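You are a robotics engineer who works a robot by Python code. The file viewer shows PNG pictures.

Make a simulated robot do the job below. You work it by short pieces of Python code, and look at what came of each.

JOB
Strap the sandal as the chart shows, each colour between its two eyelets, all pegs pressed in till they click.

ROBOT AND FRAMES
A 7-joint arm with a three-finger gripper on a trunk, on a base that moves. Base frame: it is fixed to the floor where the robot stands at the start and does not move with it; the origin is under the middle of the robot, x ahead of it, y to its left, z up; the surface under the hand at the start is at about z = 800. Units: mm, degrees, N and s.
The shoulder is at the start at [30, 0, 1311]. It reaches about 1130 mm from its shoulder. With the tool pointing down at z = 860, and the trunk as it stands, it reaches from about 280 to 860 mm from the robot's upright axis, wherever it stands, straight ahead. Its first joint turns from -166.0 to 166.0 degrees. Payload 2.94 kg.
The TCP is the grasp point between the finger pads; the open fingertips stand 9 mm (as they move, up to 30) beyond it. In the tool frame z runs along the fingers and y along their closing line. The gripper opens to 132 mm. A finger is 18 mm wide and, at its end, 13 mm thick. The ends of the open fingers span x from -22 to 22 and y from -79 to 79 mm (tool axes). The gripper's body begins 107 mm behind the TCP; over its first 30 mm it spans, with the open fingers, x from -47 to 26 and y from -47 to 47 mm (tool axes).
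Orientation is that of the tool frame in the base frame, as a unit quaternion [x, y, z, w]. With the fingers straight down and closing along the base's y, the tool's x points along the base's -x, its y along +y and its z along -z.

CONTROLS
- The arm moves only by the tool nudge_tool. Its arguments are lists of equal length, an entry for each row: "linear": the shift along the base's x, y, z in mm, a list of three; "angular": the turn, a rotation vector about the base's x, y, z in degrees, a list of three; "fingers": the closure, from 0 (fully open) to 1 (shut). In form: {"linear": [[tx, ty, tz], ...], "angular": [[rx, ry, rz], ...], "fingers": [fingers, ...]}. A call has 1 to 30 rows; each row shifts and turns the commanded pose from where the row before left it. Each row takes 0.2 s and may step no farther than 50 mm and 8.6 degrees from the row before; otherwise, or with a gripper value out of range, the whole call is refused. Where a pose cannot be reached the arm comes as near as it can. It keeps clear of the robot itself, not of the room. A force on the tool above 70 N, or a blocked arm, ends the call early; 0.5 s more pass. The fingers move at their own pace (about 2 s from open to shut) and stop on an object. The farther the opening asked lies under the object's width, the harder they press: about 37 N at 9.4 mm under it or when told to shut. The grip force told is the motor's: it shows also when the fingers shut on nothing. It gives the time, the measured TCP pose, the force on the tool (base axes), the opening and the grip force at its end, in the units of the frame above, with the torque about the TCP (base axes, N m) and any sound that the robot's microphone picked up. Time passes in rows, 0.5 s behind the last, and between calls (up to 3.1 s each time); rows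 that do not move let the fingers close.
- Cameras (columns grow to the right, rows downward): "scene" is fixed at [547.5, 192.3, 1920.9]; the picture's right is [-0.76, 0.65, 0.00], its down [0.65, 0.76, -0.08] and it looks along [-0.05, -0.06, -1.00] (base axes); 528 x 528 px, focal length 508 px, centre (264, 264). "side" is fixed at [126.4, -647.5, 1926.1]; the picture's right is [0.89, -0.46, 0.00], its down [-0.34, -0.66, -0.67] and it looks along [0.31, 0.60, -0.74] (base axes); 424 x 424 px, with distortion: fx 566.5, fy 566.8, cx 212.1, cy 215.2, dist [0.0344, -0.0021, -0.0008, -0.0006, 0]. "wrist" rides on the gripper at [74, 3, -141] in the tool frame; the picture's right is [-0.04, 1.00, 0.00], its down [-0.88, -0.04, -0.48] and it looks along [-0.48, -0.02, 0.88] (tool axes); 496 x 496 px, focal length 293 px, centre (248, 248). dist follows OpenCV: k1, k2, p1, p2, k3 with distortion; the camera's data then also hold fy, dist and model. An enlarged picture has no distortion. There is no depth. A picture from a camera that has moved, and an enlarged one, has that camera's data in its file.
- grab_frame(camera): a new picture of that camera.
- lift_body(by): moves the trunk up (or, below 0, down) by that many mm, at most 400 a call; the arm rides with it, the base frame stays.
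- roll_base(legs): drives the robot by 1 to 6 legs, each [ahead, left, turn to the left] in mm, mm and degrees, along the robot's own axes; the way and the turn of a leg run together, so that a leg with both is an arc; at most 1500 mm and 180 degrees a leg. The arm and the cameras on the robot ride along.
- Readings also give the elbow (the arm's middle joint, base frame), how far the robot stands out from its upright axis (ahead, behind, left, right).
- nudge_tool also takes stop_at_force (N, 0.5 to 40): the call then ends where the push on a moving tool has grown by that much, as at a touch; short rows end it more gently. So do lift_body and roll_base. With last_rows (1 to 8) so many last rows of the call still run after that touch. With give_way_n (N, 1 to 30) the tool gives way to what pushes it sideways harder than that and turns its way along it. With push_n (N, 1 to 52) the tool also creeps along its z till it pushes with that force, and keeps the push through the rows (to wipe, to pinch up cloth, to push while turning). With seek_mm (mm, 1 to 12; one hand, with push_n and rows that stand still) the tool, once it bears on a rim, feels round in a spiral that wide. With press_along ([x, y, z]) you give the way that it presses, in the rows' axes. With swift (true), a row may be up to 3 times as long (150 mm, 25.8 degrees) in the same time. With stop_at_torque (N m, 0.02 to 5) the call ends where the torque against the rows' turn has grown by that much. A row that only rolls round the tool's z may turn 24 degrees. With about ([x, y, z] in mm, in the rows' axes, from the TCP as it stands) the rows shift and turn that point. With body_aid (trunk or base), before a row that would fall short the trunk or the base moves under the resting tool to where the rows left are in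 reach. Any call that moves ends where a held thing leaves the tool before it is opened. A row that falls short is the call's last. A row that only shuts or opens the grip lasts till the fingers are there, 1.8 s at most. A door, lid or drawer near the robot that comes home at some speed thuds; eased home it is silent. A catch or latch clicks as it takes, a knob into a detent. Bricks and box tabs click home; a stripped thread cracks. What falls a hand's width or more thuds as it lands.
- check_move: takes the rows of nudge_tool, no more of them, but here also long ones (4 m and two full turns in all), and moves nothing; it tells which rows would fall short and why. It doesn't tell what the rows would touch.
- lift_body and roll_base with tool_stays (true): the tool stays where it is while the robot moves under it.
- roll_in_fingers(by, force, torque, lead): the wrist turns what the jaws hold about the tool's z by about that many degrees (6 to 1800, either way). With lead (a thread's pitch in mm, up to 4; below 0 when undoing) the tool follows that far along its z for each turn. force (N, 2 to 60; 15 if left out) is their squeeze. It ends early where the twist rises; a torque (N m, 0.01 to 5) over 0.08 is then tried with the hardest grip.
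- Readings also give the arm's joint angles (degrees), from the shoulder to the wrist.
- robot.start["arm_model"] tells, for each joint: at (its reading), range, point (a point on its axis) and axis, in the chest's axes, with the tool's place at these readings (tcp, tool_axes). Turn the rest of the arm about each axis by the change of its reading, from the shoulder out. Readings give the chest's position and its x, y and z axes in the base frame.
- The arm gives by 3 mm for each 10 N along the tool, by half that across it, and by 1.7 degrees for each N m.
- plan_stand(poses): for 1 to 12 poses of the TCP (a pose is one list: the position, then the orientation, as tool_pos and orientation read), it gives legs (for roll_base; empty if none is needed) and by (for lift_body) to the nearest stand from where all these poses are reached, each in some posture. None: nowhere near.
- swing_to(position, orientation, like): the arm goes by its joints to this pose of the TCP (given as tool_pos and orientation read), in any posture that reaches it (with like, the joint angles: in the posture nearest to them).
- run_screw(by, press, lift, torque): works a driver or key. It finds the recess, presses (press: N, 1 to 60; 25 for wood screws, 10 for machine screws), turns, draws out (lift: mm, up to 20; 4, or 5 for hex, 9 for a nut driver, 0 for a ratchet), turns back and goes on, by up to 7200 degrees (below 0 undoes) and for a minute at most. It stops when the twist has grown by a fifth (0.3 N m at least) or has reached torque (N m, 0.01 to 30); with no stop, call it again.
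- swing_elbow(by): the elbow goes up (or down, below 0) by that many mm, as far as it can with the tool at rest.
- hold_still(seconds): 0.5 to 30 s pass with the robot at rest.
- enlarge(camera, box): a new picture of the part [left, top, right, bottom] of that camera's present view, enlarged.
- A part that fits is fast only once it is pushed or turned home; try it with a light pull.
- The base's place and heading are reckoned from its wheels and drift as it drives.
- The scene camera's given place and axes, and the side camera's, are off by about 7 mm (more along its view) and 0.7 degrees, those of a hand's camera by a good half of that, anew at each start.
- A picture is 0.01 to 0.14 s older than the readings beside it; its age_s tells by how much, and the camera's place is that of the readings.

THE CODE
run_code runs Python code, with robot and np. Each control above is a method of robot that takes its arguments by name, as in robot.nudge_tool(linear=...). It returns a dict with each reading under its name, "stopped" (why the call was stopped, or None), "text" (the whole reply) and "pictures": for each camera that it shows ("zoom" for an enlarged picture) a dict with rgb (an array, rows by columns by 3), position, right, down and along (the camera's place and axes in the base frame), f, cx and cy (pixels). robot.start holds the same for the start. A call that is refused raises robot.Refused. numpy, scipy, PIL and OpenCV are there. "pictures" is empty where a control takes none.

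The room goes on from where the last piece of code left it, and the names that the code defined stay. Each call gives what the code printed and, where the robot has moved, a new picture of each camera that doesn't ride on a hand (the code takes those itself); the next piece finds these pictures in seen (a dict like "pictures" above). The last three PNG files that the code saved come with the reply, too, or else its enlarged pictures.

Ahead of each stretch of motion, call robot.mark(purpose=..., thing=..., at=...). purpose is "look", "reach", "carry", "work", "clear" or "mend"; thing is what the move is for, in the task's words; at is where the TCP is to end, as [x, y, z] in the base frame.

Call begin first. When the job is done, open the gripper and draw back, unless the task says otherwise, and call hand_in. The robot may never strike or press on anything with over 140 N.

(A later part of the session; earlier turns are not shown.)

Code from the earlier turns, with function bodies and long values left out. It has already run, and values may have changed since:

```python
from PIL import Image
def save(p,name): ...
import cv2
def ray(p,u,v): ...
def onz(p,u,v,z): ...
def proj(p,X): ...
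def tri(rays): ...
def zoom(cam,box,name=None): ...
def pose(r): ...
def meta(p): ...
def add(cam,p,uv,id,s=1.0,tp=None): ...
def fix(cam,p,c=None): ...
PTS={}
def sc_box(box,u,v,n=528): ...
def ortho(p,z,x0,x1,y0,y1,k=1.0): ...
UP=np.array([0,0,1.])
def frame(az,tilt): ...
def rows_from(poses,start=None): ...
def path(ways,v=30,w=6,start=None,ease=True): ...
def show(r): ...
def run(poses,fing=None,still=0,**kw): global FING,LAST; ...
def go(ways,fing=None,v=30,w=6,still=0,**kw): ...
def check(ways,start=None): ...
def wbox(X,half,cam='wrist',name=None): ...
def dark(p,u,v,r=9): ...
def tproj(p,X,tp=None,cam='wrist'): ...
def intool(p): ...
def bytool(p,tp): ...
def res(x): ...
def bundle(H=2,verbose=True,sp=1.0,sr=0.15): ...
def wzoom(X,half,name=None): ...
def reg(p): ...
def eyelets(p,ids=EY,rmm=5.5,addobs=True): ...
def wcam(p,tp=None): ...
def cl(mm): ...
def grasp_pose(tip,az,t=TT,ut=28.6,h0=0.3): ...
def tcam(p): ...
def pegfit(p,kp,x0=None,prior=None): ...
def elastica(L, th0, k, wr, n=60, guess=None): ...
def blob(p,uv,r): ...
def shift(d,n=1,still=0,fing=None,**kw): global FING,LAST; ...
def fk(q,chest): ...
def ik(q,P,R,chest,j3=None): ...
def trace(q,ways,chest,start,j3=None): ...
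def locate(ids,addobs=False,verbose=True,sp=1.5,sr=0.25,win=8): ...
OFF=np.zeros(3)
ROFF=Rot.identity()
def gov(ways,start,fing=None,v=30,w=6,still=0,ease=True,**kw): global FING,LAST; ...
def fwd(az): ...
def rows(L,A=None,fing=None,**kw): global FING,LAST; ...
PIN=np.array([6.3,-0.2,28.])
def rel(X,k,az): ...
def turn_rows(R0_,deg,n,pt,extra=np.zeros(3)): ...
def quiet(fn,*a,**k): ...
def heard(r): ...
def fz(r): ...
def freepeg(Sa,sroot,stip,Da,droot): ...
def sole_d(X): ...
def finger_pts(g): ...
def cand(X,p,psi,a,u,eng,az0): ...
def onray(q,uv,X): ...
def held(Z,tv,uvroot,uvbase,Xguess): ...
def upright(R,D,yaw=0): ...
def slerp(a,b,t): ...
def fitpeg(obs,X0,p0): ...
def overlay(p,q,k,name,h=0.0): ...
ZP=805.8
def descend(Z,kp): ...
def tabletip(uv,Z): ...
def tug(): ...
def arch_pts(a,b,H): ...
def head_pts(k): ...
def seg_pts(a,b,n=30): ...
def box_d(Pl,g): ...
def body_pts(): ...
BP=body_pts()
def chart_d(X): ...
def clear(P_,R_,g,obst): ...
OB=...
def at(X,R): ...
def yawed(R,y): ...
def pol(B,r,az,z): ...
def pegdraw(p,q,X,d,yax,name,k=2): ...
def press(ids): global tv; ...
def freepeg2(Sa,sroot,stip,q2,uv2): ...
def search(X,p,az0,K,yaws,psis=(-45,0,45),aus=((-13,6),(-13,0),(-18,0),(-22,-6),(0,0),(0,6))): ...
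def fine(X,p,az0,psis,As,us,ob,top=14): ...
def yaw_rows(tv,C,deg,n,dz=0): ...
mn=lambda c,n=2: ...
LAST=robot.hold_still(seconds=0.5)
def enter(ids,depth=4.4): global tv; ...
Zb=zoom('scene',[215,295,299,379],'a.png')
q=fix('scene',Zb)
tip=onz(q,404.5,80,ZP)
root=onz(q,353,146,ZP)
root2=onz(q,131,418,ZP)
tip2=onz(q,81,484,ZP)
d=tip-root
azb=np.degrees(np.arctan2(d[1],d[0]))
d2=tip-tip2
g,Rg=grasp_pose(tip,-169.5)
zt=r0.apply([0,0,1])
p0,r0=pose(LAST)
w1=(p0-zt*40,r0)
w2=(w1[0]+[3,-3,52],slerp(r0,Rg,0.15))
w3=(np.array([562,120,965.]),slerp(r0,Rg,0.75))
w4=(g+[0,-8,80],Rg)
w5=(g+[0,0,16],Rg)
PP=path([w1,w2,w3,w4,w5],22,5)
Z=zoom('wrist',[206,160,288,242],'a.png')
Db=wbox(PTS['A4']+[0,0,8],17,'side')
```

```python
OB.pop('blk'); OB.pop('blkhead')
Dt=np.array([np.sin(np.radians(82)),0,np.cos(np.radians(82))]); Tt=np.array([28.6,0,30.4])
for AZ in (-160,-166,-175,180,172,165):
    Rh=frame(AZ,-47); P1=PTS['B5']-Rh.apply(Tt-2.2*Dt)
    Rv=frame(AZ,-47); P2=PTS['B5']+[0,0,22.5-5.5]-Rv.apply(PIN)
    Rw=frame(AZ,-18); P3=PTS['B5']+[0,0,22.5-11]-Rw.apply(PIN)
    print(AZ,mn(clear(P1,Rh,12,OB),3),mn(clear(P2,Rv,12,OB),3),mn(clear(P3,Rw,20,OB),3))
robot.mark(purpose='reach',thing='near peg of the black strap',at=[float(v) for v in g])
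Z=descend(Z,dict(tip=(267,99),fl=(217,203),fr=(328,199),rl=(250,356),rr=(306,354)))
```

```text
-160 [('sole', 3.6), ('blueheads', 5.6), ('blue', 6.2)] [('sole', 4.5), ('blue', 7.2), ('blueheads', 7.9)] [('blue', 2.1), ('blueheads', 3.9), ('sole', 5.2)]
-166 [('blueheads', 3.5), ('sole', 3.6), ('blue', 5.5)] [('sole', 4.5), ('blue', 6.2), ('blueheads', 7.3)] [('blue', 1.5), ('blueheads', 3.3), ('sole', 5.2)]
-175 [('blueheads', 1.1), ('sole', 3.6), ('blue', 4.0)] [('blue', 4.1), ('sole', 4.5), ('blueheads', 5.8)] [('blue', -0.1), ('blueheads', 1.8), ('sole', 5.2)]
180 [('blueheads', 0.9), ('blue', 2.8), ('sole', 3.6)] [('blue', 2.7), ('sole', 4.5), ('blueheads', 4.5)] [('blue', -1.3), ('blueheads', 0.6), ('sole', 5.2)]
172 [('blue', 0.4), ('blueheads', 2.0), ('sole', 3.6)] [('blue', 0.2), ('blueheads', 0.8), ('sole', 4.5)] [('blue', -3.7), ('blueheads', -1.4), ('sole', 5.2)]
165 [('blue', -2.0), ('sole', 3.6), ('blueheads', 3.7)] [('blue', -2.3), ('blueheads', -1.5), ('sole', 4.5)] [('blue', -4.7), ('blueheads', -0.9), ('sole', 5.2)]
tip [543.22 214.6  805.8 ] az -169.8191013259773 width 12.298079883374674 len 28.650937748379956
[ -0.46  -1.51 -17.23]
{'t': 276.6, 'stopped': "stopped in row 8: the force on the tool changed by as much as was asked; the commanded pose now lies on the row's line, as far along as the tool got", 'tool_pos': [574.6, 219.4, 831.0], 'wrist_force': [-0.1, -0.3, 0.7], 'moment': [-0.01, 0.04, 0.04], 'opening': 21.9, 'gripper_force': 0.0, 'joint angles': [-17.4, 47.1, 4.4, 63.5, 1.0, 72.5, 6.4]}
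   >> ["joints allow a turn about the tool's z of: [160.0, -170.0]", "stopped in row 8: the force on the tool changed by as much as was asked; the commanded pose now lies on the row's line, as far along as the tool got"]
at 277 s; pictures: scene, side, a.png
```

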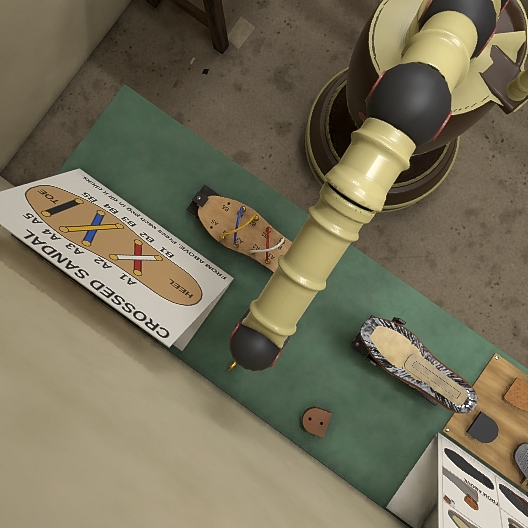

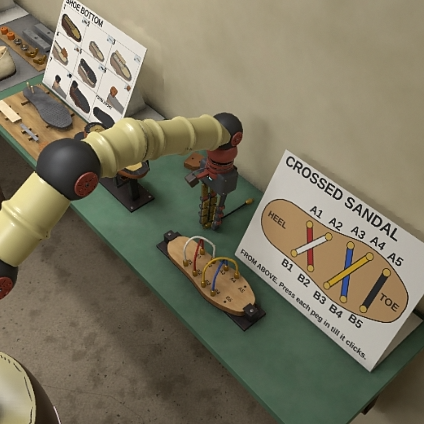

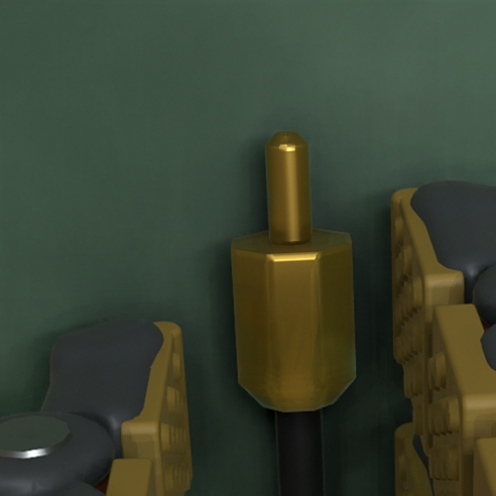

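```python
p0,r0=pose(LAST)
s=r0.apply([0,1.0,0]); s[2]=0.2
rows([s,[0,0,0]])
rows([[0,0,0]],fing=cl(9))
Z=zoom('wrist',[206,160,288,242],'a.png')
```

```text
{'t': 277.1, 'stopped': None, 'tool_pos': [575.4, 220.0, 831.5], 'wrist_force': [-0.7, 0.2, -0.4], 'moment': [0.03, 0.01, -0.03], 'opening': 21.9, 'gripper_force': 0.1, 'joint angles': [-17.5, 47.2, 4.4, 63.3, 1.0, 72.6, 6.5]}
   >> ["joints allow a turn about the tool's z of: [160.0, -170.0]"]
{'t': 277.9, 'stopped': None, 'tool_pos': [575.0, 220.2, 831.6], 'wrist_force': [-0.6, 0.5, 0.5], 'moment': [-0.01, 0.0, 0.01], 'opening': 12.4, 'gripper_force': 13.3, 'joint angles': [-17.5, 47.2, 4.4, 63.3, 0.9, 72.7, 6.5]}
   >> ['mean force: [-0.1, 0.28, -0.07]', "joints allow a turn about the tool's z of: [160.0, -170.0]"]
at 278 s; pictures: scene, side, a.png
```

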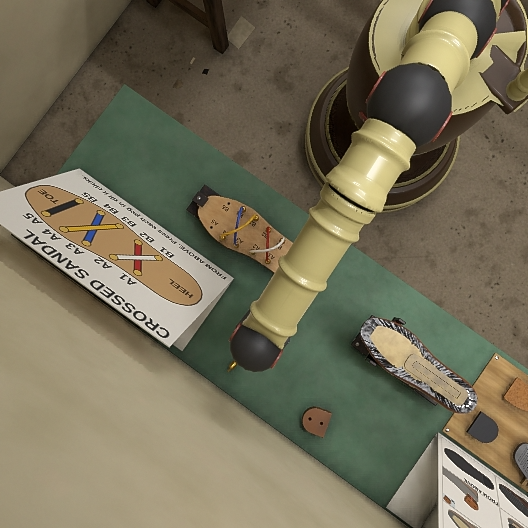

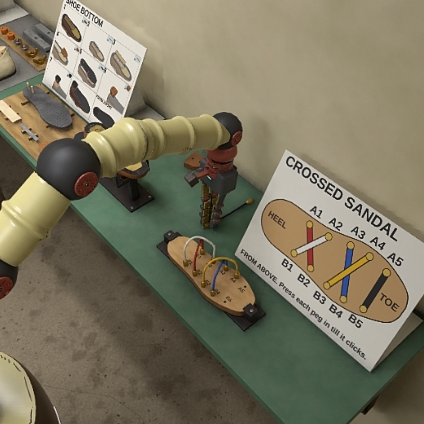

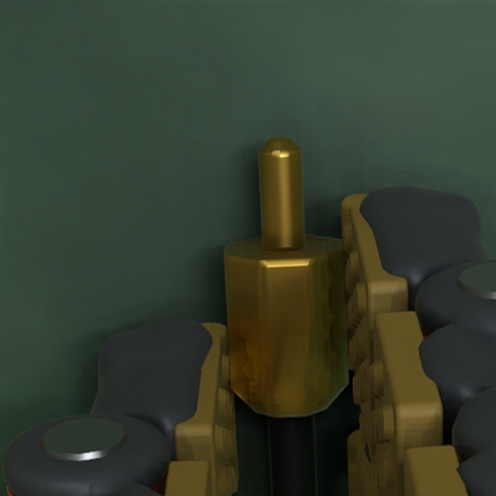

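```python
T=tabletip((279,138),Z); D=Dt.copy(); BALL=T-2.2*D; print(T)
K='B5'; AZ=-163; Rh=frame(AZ,-47)
Ph=PTS[K]+[0,0,9]-Rh.apply(BALL); print(Ph)
p0,r0=pose(LAST)
ways=[(p0+[-2,0,35],r0),(np.array([535,205,935.]),slerp(r0,Rh,0.35)),(np.array([480,130,1000.]),slerp(r0,Rh,0.75)),(np.array([462,10,995.]),Rh),(Ph+[-4,-12,70],Rh),(Ph+[0,-1,14],Rh),(Ph,Rh)]
for P_,R_ in path(ways,25,5):
    print(np.round(P_),mn(clear(P_,R_,12,OB),3))
check(ways)
```

```text
[27.82 -0.04 30.4 ]
[476.75 -26.39 879.64]
[574. 220. 842.] [('table', 10.3), ('chart', 65.2), ('sole', 68.3)]
[574. 220. 855.] [('table', 23.1), ('chart', 65.5), ('sole', 67.7)]
[572. 220. 869.] [('table', 37.1), ('sole', 66.9), ('chart', 67.0)]
[565. 217. 881.] [('table', 49.9), ('sole', 64.2), ('chart', 72.6)]
[558. 214. 893.] [('sole', 63.7), ('table', 63.9), ('chart', 82.9)]
[551. 211. 907.] [('sole', 66.2), ('table', 76.6), ('red', 78.4)]
[542. 208. 922.] [('sole', 71.8), ('red', 75.5), ('redheads', 84.6)]
[534. 203. 937.] [('red', 73.3), ('sole', 79.7), ('redheads', 87.5)]
[523. 188. 949.] [('red', 62.4), ('white', 75.5), ('redheads', 85.5)]
[511. 173. 963.] [('red', 55.2), ('white', 63.9), ('redheads', 88.6)]
[500. 157. 976.] [('red', 53.2), ('white', 54.6), ('redheads', 96.7)]
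[488. 141. 990.] [('white', 50.9), ('red', 57.0), ('yellow', 99.2)]
[ 479.  123. 1000.] [('white', 51.1), ('red', 59.3), ('yellow', 88.1)]
[475.  99. 999.] [('white', 42.6), ('red', 52.5), ('yellow', 69.4)]
[472.  75. 998.] [('white', 42.6), ('red', 51.8), ('yellow', 54.7)]
[468.  52. 997.] [('yellow', 47.1), ('white', 50.5), ('red', 55.8)]
[465.  29. 996.] [('yellow', 42.3), ('white', 65.2), ('red', 65.7)]
[463.   7. 993.] [('yellow', 41.6), ('blue', 64.9), ('red', 77.0)]
[466.  -8. 978.] [('yellow', 33.3), ('blue', 51.7), ('red', 80.2)]
[469. -23. 964.] [('yellow', 35.4), ('blue', 42.7), ('blueheads', 77.4)]
[472. -37. 951.] [('blue', 40.4), ('yellow', 41.5), ('blueheads', 67.5)]
[474. -35. 934.] [('blue', 28.7), ('yellow', 33.5), ('blueheads', 51.1)]
[475. -32. 918.] [('blue', 19.7), ('yellow', 28.6), ('blueheads', 35.4)]
[476. -29. 903.] [('blue', 15.3), ('blueheads', 22.3), ('yellow', 27.3)]
[477. -27. 890.] [('blue', 8.9), ('blueheads', 12.9), ('sole', 22.9)]
[477. -26. 880.] [('blue', 6.3), ('blueheads', 8.5), ('sole', 12.1)]
every row is in reach
at 278 s; pictures: scene, side
```

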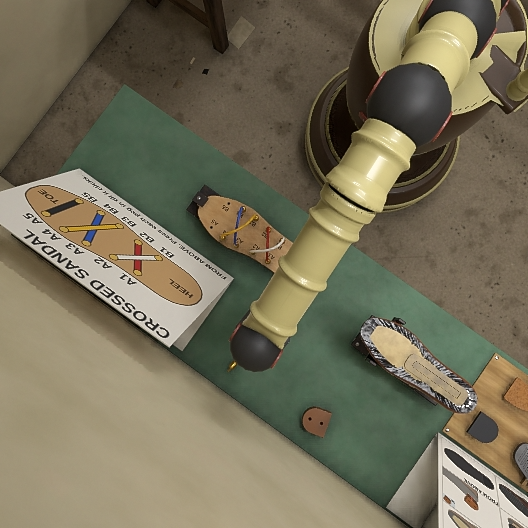

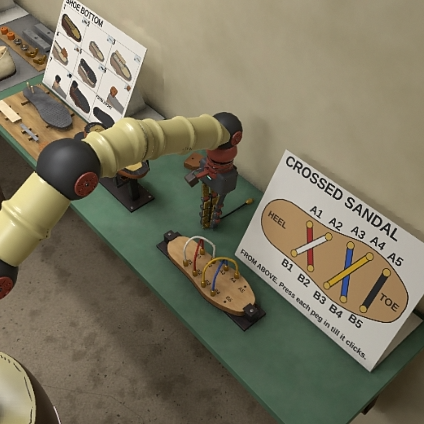

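```python
robot.mark(purpose='carry',thing='black strap to eyelet B5',at=[float(v) for v in Ph])
ways=[(p0+[-2,0,35],r0),(np.array([535,205,940.]),slerp(r0,Rh,0.35)),(np.array([480,135,1012.]),slerp(r0,Rh,0.75)),(np.array([465,0,1010.]),Rh),(Ph+[-4,-12,85],Rh),(Ph+[0,-1,16],Rh),(Ph,Rh)]
go(ways,v=25,w=5,still=1)
Z=zoom('wrist',[206,160,288,242],'a.png')
W=robot.grab_frame(camera='wrist')['pictures']['wrist']; save(W,'b.png')
Da=wbox(np.array([520,-10,860.]),45,'side','c.png')
```

```text
{'t': 283.8, 'stopped': None, 'tool_pos': [476.9, -28.5, 880.7], 'wrist_force': [-0.5, -0.6, 0.2], 'moment': [-0.01, 0.02, 0.01], 'opening': 12.4, 'gripper_force': 13.0, 'joint angles': [11.6, -21.8, 62.7, 94.4, 86.2, 20.7, -106.4]}
   >> ["joints allow a turn about the tool's z of: [310.0, -100.0]"]
at 284 s; pictures: scene, side, a.png, b.png, c.png
```

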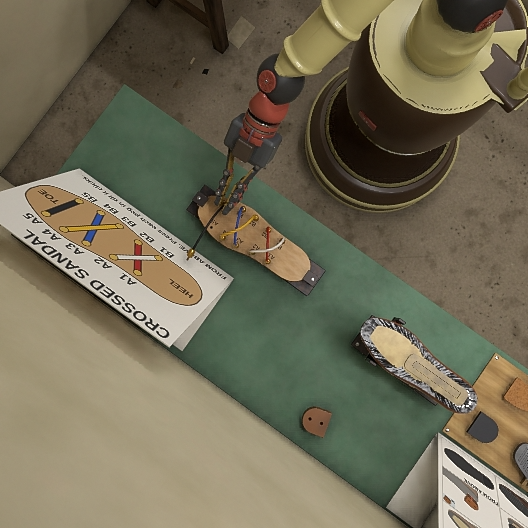

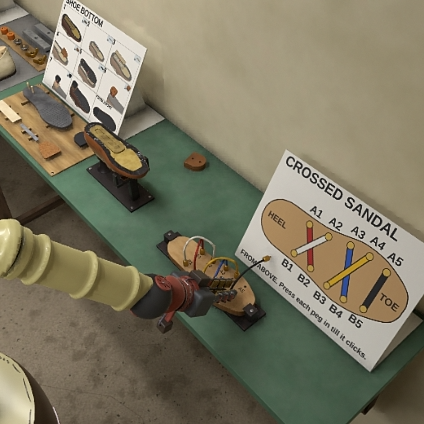

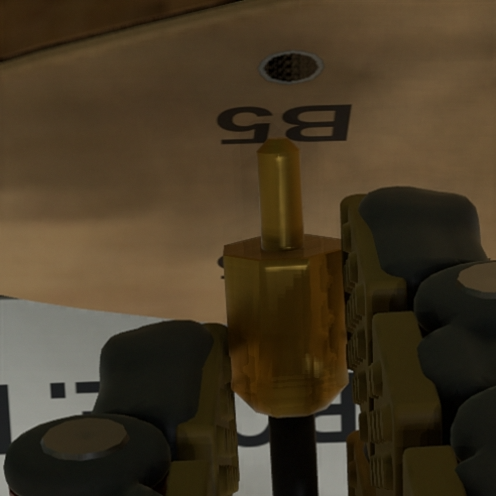

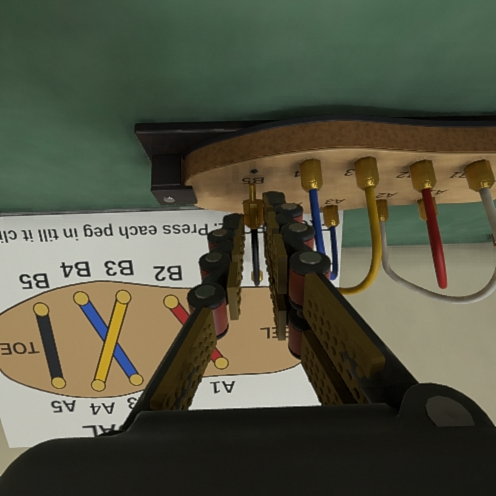

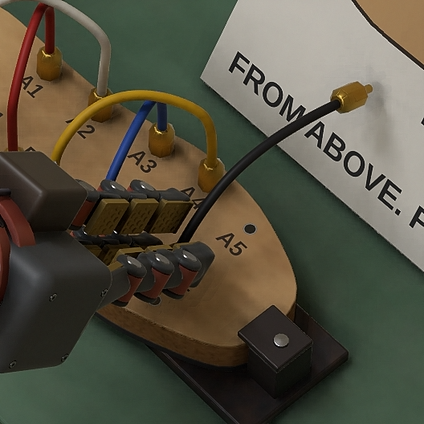

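```python
tp=pose(LAST); tp=(tp[0]+OFF,ROFF*tp[1]); print(OFF)
print('pred',proj(wcam(Z,tp),PTS[K]),'ball rel',rel(tp[0]+tp[1].apply(BALL),K,AZ))
Sa=wbox(PTS[K]+[5,0,10],22,'scene','a.png'); print(proj(fix('scene',Sa),PTS[K]),proj(fix('scene',Sa),tp[0]+tp[1].apply(PIN)))
Sb=wbox(np.array([590,5,900.]),22,'scene','b.png')
```

```text
[0. 0. 0.]
pred [295.25  71.5 ] ball rel [ 0.59  1.98 10.04]
[285.84 259.17] [229.35 277.88]
at 284 s; pictures: a.png, b.png
```

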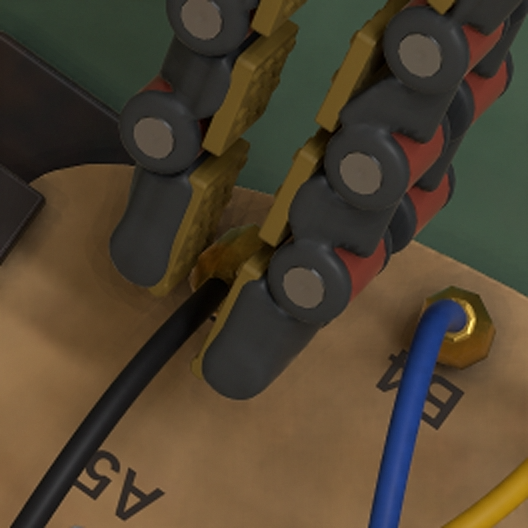

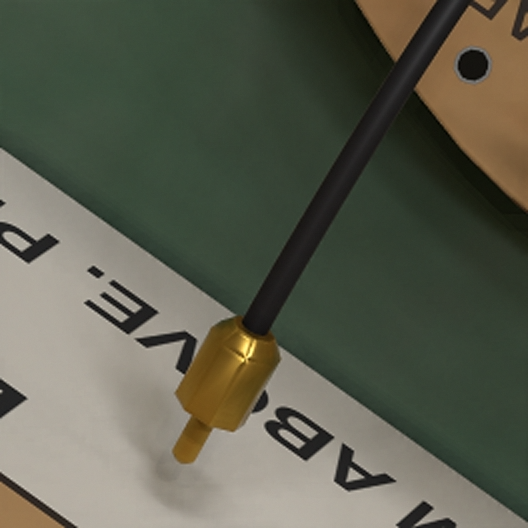

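```python
Xf,pf=freepeg(Sb,(256,328),(183,463),Da,(337,101)); Yf,e=tri([ray(fix('scene',Sb),183,463),ray(fix('side',Da),372,88)]); print(Yf,e,chart_d(Yf[None]))
q=fix('scene',Sa)
im=cv2.resize(np.ascontiguousarray(Sa['rgb']).astype(np.uint8),None,fx=2,fy=2,interpolation=cv2.INTER_CUBIC)
a=np.linspace(0,2*np.pi,25)[:-1]; Y=np.array([0,1.,0]); N=np.cross(D,Y)
for s,r in ((11,6.25),(25.3,6.25),(28,3.5)):
    for uv in proj(q,tp[0]+tp[1].apply(T-s*D+r*(np.outer(np.cos(a),Y)+np.outer(np.sin(a),N)))): cv2.circle(im,(int(uv[0]*2),int(uv[1]*2)),1,(0,255,255),-1)
for uv in proj(q,tp[0]+tp[1].apply(np.array([[x,y,29.5] for x,y in [(-9,-6.2),(9,-6.2),(-22,6.2),(-4,6.2),(4,6.2),(22,6.2)]]))): cv2.circle(im,(int(uv[0]*2),int(uv[1]*2)),3,(255,0,255),-1)
for z,r in ((0,6.25),(14.3,6.25),(17,3.5)):
    for uv in proj(q,PTS['B4']+np.c_[r*np.cos(a),r*np.sin(a),0*a+z]): cv2.circle(im,(int(uv[0]*2),int(uv[1]*2)),1,(0,255,255),-1)
Image.fromarray(im).save('a.png')
```

```text
root [599.85   8.8  878.73] [0.03 0.03] tip [624.55  16.98 870.48] az 18.328513477350597 el -17.607625895473824
[625.18  16.05 865.75] [np.float64(0.3394589132152602), np.float64(0.3394589132152589)] [9.84]
at 284 s; pictures: a.png
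```

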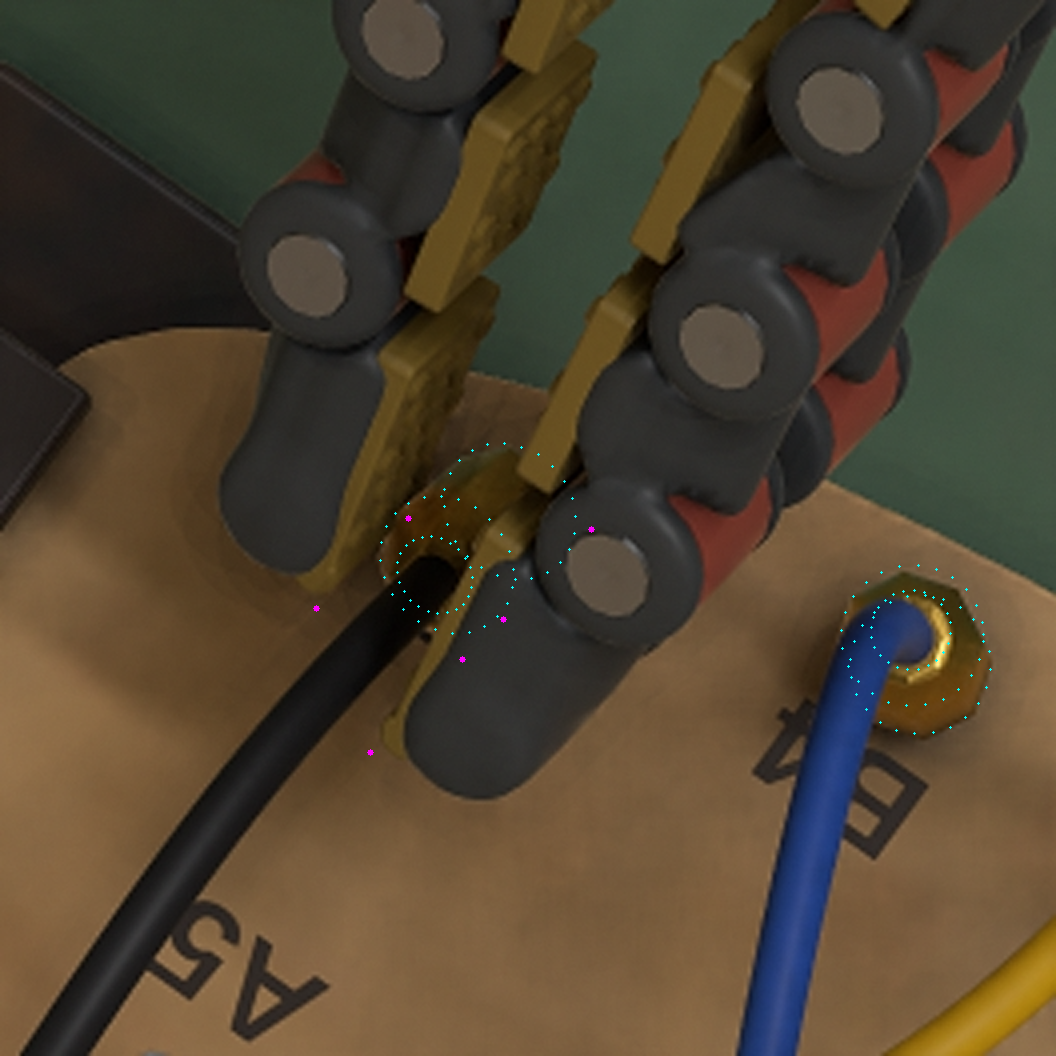

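```python
f=fwd(AZ); l=np.cross(UP,f)
c=-0.4*f-1.55*l
rows([c*0.6+[0,0,-2.6],c*0.4+[0,0,-2.4],[0,0,-1.6],[0,0,0]])
Z=zoom('wrist',[206,160,288,242],'a.png')
tp=pose(LAST); print('pred',proj(wcam(Z,tp),PTS[K]),'ball rel',rel(tp[0]+tp[1].apply(BALL),K,AZ), proj(tcam(Z),BALL))
```

```text
{'t': 285.3, 'stopped': None, 'tool_pos': [477.8, -25.7, 874.4], 'wrist_force': [0.0, 0.3, 0.1], 'moment': [-0.02, 0.0, -0.01], 'opening': 12.4, 'gripper_force': 12.8, 'joint angles': [11.8, -21.9, 64.4, 93.6, 88.4, 21.3, -108.9]}
   >> ["joints allow a turn about the tool's z of: [310.0, -90.0]"]
pred [271.43 120.68] ball rel [-1.22 -0.65  3.76] [280.03 160.29]
at 285 s; pictures: scene, side, a.png
```

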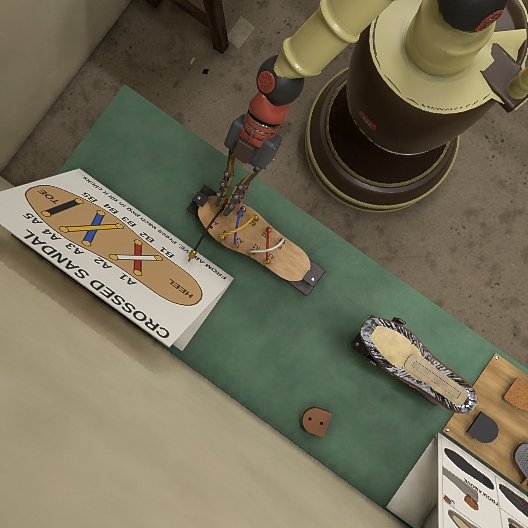

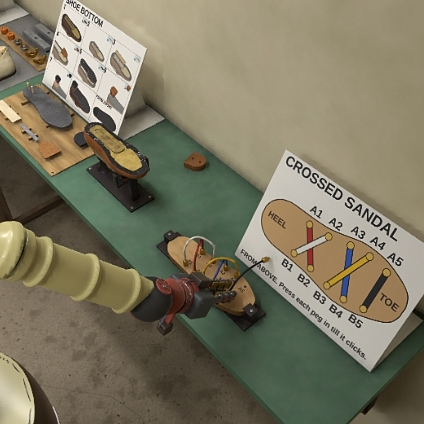

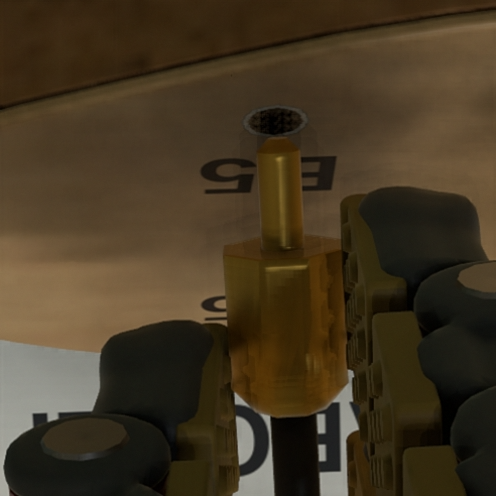

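```python
def sceneover(tp,D,T,name='a.png',nb='B4'):
    Sa=wbox(PTS[K]+[5,0,10],22,'scene'); q=fix('scene',Sa)
    im=cv2.resize(np.ascontiguousarray(Sa['rgb']).astype(np.uint8),None,fx=2,fy=2,interpolation=cv2.INTER_CUBIC); im=(255*(im/255.)**0.7).astype(np.uint8)
    a=np.linspace(0,2*np.pi,25)[:-1]; Y=np.array([0,1.,0]); N=np.cross(D,Y)
    for s,r in ((11,6.25),(25.3,6.25),(28,2.5)):
        for uv in proj(q,tp[0]+tp[1].apply(T-s*D+r*(np.outer(np.cos(a),Y)+np.outer(np.sin(a),N)))): cv2.circle(im,(int(uv[0]*2),int(uv[1]*2)),1,(0,255,255),-1)
    for z,r in ((0,6.25),(14.3,6.25),(17,3.5)):
        for uv in proj(q,PTS[nb]+np.c_[r*np.cos(a),r*np.sin(a),0*a+z]): cv2.circle(im,(int(uv[0]*2),int(uv[1]*2)),1,(0,255,255),-1)
    Image.fromarray(im).save(name); return Sa
tp2=(tp[0]-(-1.22*f-0.35*l),tp[1])
Sa2=sceneover(tp2,D,T)
print(proj(fix('scene',Sa2),PTS[K]+f)-proj(fix('scene',Sa2),PTS[K]))
```

```text
[ 3.03 -4.69]
at 285 s; pictures: a.png
```

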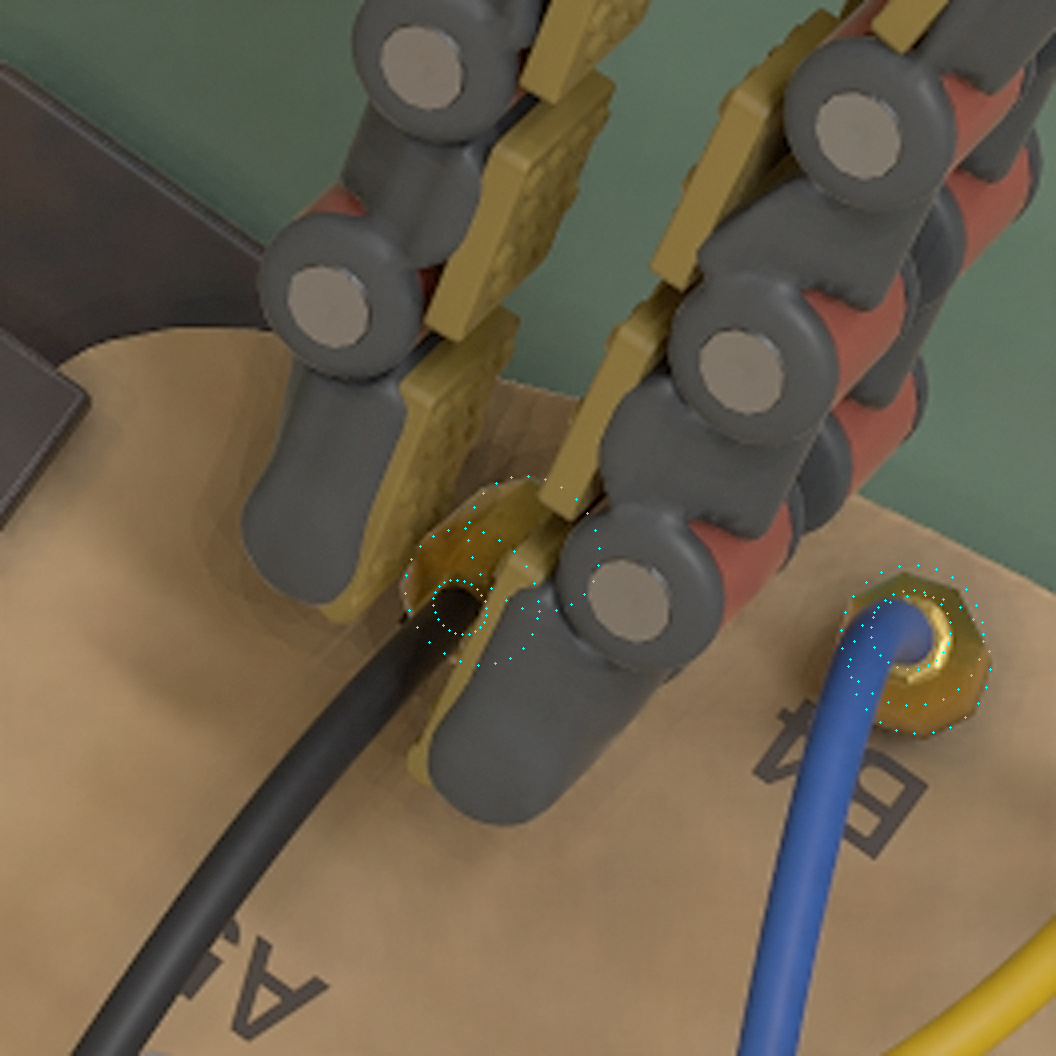

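```python
robot.mark(purpose='work',thing='black peg into eyelet B5',at=[477.5,-26,870])
rows([0.2*f+0.25*l+[0,0,-0.8]]+[[0,0,-0.8]]*6,stop_at_force=2.5)
Z=zoom('wrist',[206,160,288,242],'a.png')
tp=pose(LAST); print('ball rel',rel(tp[0]+tp[1].apply(BALL),K,AZ),'pinch rel',rel(tp[0]+tp[1].apply(PIN),K,AZ))
```

```text
{'t': 287.2, 'stopped': "stopped in row 7: the force on the tool changed by as much as was asked; the commanded pose now lies on the row's line, as far along as the tool got", 'tool_pos': [477.2, -27.2, 871.9], 'wrist_force': [1.9, -0.9, -0.8], 'moment': [-0.03, -0.07, -0.01], 'opening': 12.4, 'gripper_force': 12.6, 'joint angles': [11.7, -22.3, 65.4, 93.2, 89.1, 21.2, -109.6]}
   >> ["joints allow a turn about the tool's z of: [310.0, -90.0]", "stopped in row 7: the force on the tool changed by as much as was asked; the commanded pose now lies on the row's line, as far along as the tool got"]
ball rel [-0.31  0.62  1.27] pinch rel [-11.93   0.83  16.88]
at 287 s; pictures: scene, side, a.png
```

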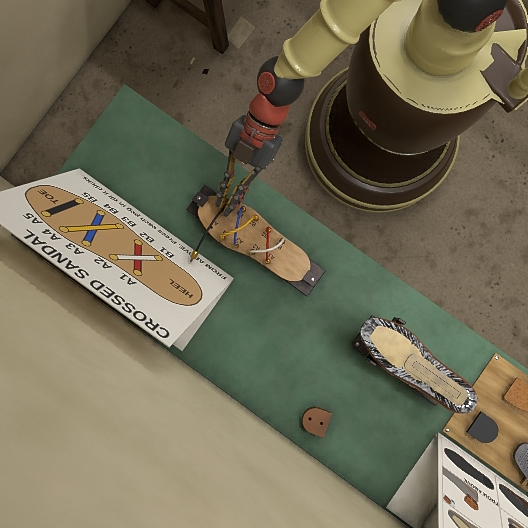

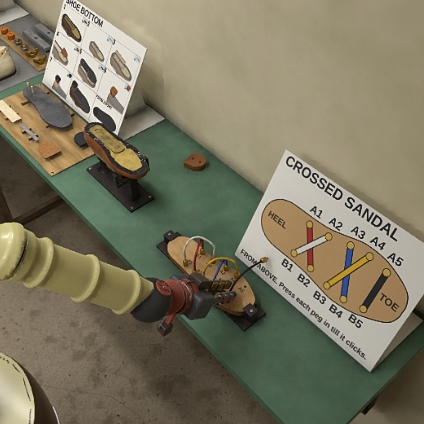

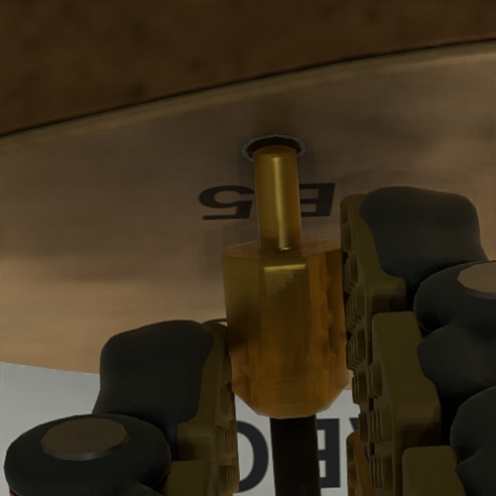

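```python
rows([0.3*l+[0,0,-0.6],0.2*l+[0,0,-0.6]]+[f*0.9+[0,0,0.3]]*8+[f*0.9]*6+[[0,0,0]],push_n=2.5,press_along=[0,0,-1])
Z=zoom('wrist',[206,150,288,232],'b.png')
tp=pose(LAST); print('pinch rel',rel(tp[0]+tp[1].apply(PIN),K,AZ))
Sa=wbox(PTS[K]+[5,0,10],22,'scene','a.png')
Da=wbox(np.array([520,-10,860.]),45,'side','c.png')
```

```text
{'t': 291.4, 'stopped': None, 'tool_pos': [464.2, -31.4, 871.4], 'wrist_force': [1.5, 0.1, 1.7], 'moment': [0.07, -0.08, -0.03], 'opening': 12.4, 'gripper_force': 12.7, 'joint angles': [12.8, -24.3, 66.2, 94.6, 88.9, 22.1, -110.2]}
   >> ["joints allow a turn about the tool's z of: [320.0, -90.0]"]
pinch rel [ 1.69  1.06 16.41]
at 292 s; pictures: scene, side, b.png, a.png, c.png
```

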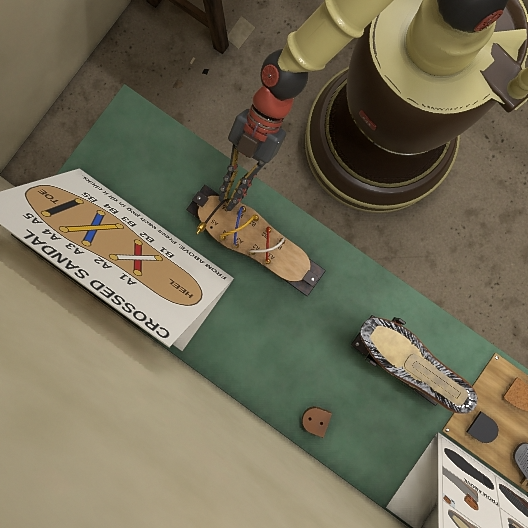

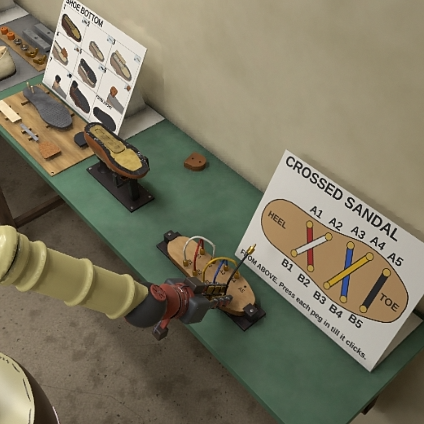

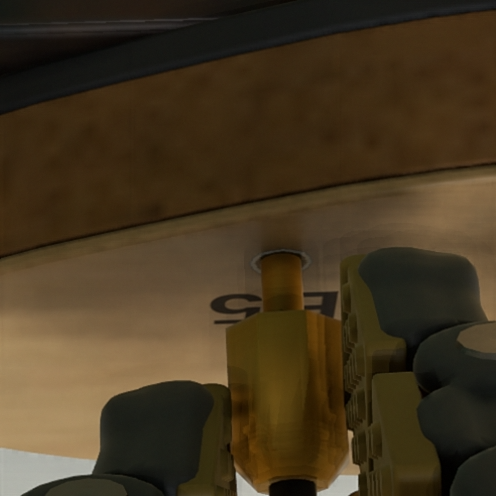

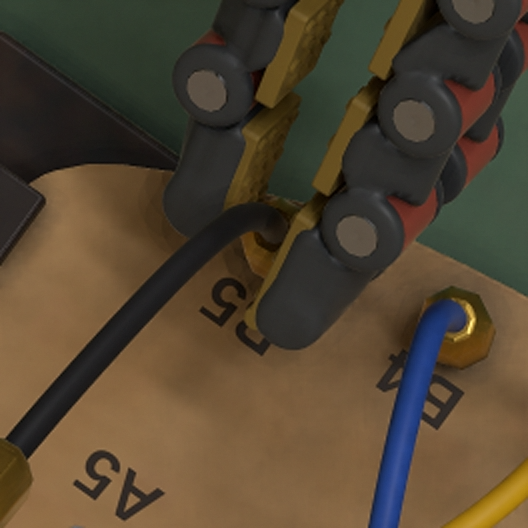

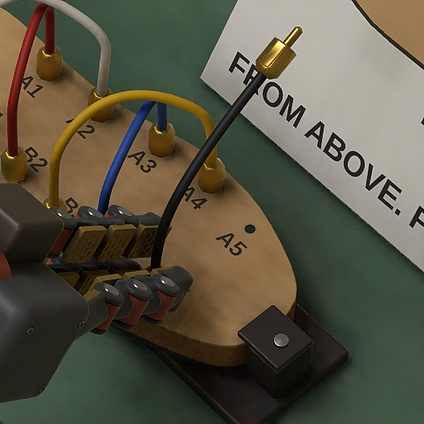

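```python
Sb=wbox(np.array([540,-10,930.]),24,'scene','b.png')
L,A=turn_rows(pose(LAST)[1],29,14,PIN,extra=-0.7*f)
rows(L+[[0,0,0]],A+[[0,0,0]],push_n=2.5,press_along=[0,0,-1])
Z=zoom('wrist',[206,150,288,232],'a.png')
tp=pose(LAST); print('pinch rel',rel(tp[0]+tp[1].apply(PIN),K,AZ), proj(wcam(Z,tp),PTS[K]))
Da=wbox(np.array([520,-10,860.]),45,'side','c.png')
```

```text
{'t': 296.0, 'stopped': None, 'tool_pos': [477.2, -26.4, 874.2], 'wrist_force': [0.4, 0.0, 3.3], 'moment': [0.01, 0.01, -0.02], 'opening': 12.4, 'gripper_force': 12.8, 'joint angles': [5.5, 11.9, 15.2, 106.0, 13.6, 30.9, -33.4]}
   >> ["joints allow a turn about the tool's z of: [200.0, -140.0]"]
pinch rel [ 1.46  0.24 14.26] [285.82 333.59]
at 296 s; pictures: scene, side, b.png, a.png, c.png
```

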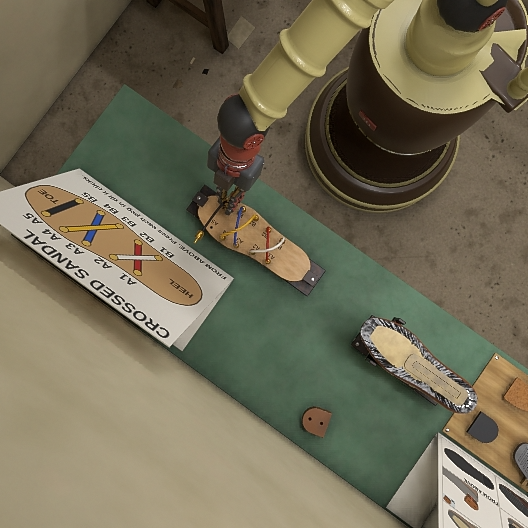

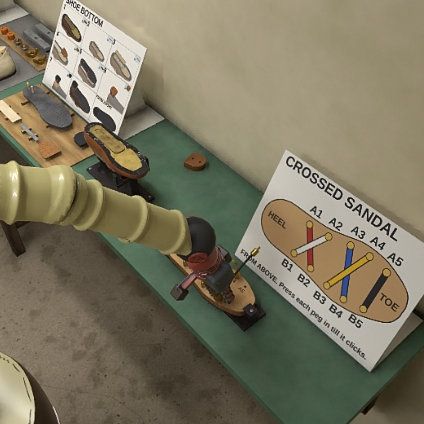

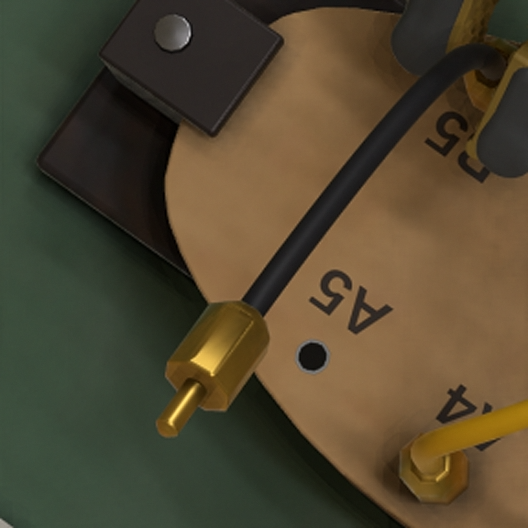

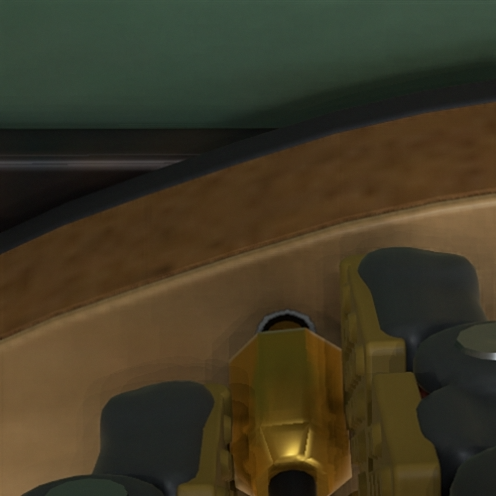

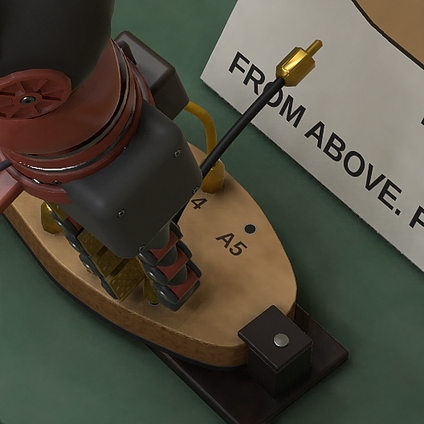

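```python
robot.mark(purpose='work',thing='press black peg home in B5',at=[477.3,-26.4,868.5])
rows([[0,0,0]],fing=cl(0))
z0=pose(LAST)[0][2]
rows([[0,0,0]]*9,push_n=18,press_along=[0,0,-1])
tp=pose(LAST); print('sank',z0-tp[0][2],'pinch rel',rel(tp[0]+tp[1].apply(PIN),K,AZ),'gap',sole_d(tp[0]+tp[1].apply(finger_pts(12))).min())
Z=zoom('wrist',[206,150,288,232],'a.png')
```

```text
{'t': 297.0, 'stopped': None, 'tool_pos': [477.3, -26.4, 874.2], 'wrist_force': [-0.6, -0.4, 2.0], 'moment': [0.05, 0.02, 0.02], 'opening': 11.9, 'gripper_force': 36.0, 'joint angles': [5.5, 11.9, 15.2, 105.9, 13.7, 31.0, -33.4]}
   >> ['mean force: [-0.61, 0.31, 2.09]', "joints allow a turn about the tool's z of: [200.0, -140.0]"]
{'t': 299.0, 'stopped': None, 'tool_pos': [476.7, -28.1, 868.4], 'wrist_force': [-7.3, -1.2, 17.3], 'moment': [0.06, 0.12, 0.01], 'opening': 11.9, 'gripper_force': 36.4, 'joint angles': [5.5, 12.5, 15.6, 105.6, 13.9, 30.3, -33.7]}
   >> ['mean force: [-5.05, -0.18, 13.9]', "joints allow a turn about the tool's z of: [200.0, -140.0]", 'heard: snap']
sank 5.800000000000068 pinch rel [2.39 1.73 8.46] gap 3.0255785031524765
at 299 s; pictures: scene, side, a.png
```

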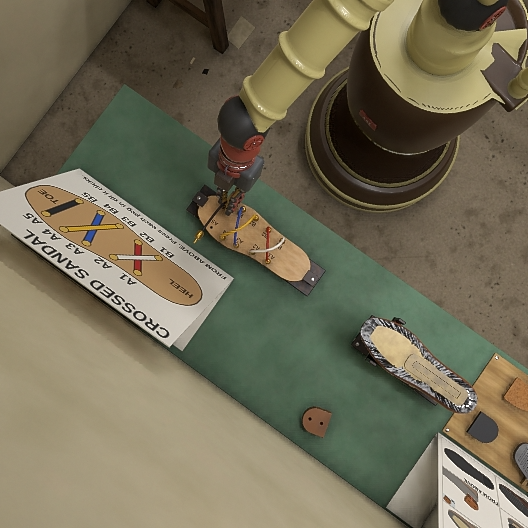

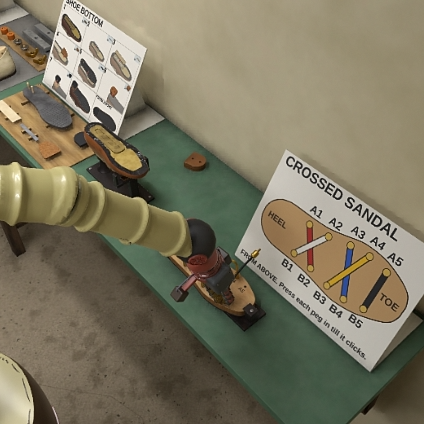

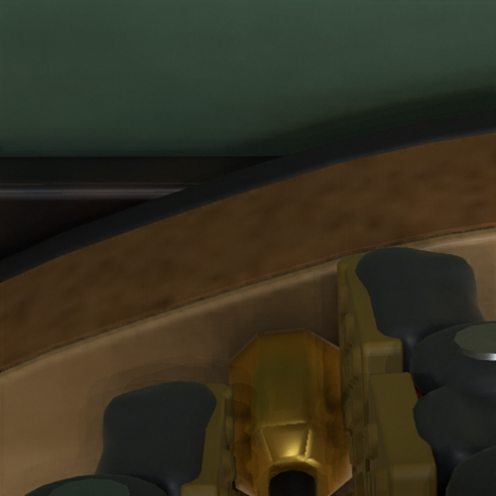

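```python
robot.mark(purpose='work',thing='light pull on black peg in B5',at=[477,-28,870])
print(tug())
Sb=wbox(np.array([540,-10,930.]),24,'scene','a.png')
Db=wbox(np.array([550,-10,930.]),22,'side','b.png')
```

```text
up 6.4 force [-4.44, -0.42, 6.12] [476.8, -28.0, 868.4] []
up 3.1 force [-2.8, -1.1, -0.51] [476.8, -28.0, 868.5] []
up 0.7 force [-1.21, -0.56, -5.76] [476.8, -28.0, 868.5] []
True
at 302 s; pictures: scene, side, a.png, b.png
```

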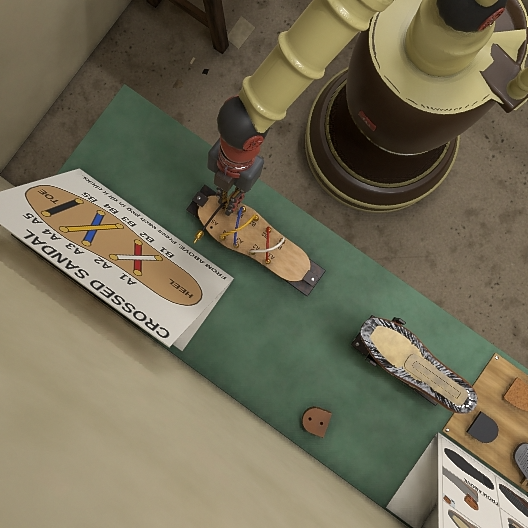

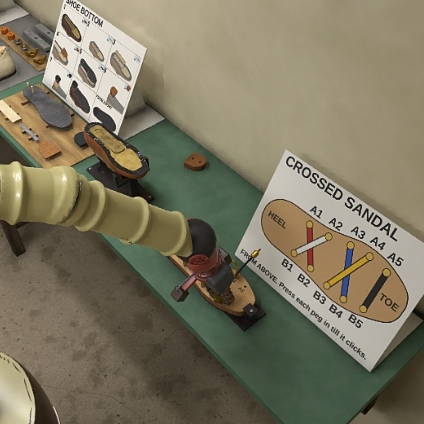

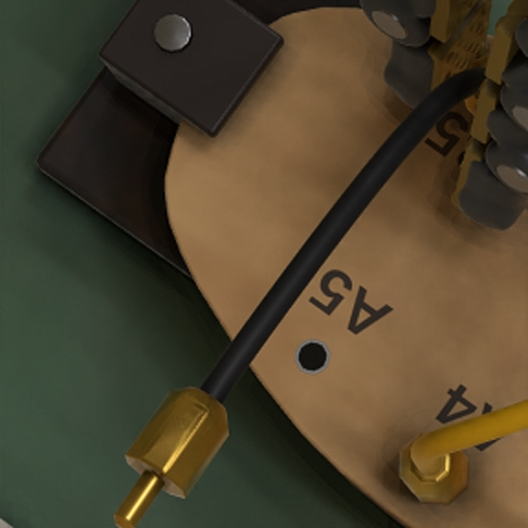

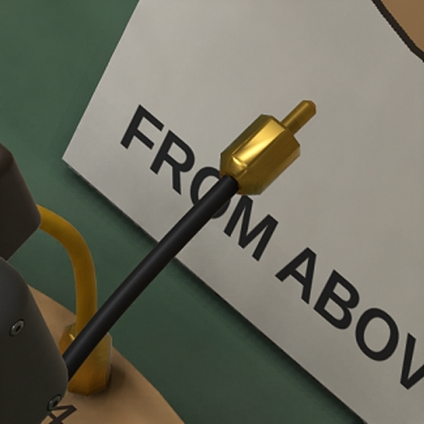

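```python
X,e=tri([ray(fix('scene',Sb),211,394),ray(fix('side',Db),231,183)])
Y,e2=tri([ray(fix('scene',Sb),123,521),ray(fix('side',Db),310,106)])
p=(Y-X)/np.linalg.norm(Y-X); print(X,e,Y,e2,np.linalg.norm(Y-X),'az',np.degrees(np.arctan2(p[1],p[0])),'el',np.degrees(np.arcsin(p[2])))
print(X-PTS['B5'], chart_d(Y[None]))
print(BP.min(0),BP.max(0))
```

```text
[561.2   -0.34 921.3 ] [np.float64(0.1348163598997237), np.float64(0.13481635989984894)] [587.24   7.78 925.74] [np.float64(0.442381452469353), np.float64(0.44238145246949134)] 27.632835137783427 az 17.338076344100504 el 9.257469693690076
[80.12 24.77 89.93] [73.56]
[ -55.68  -57.39 -310.  ] [  95.     57.42 -107.  ]
at 302 s; pictures: none, as the robot has not moved
```

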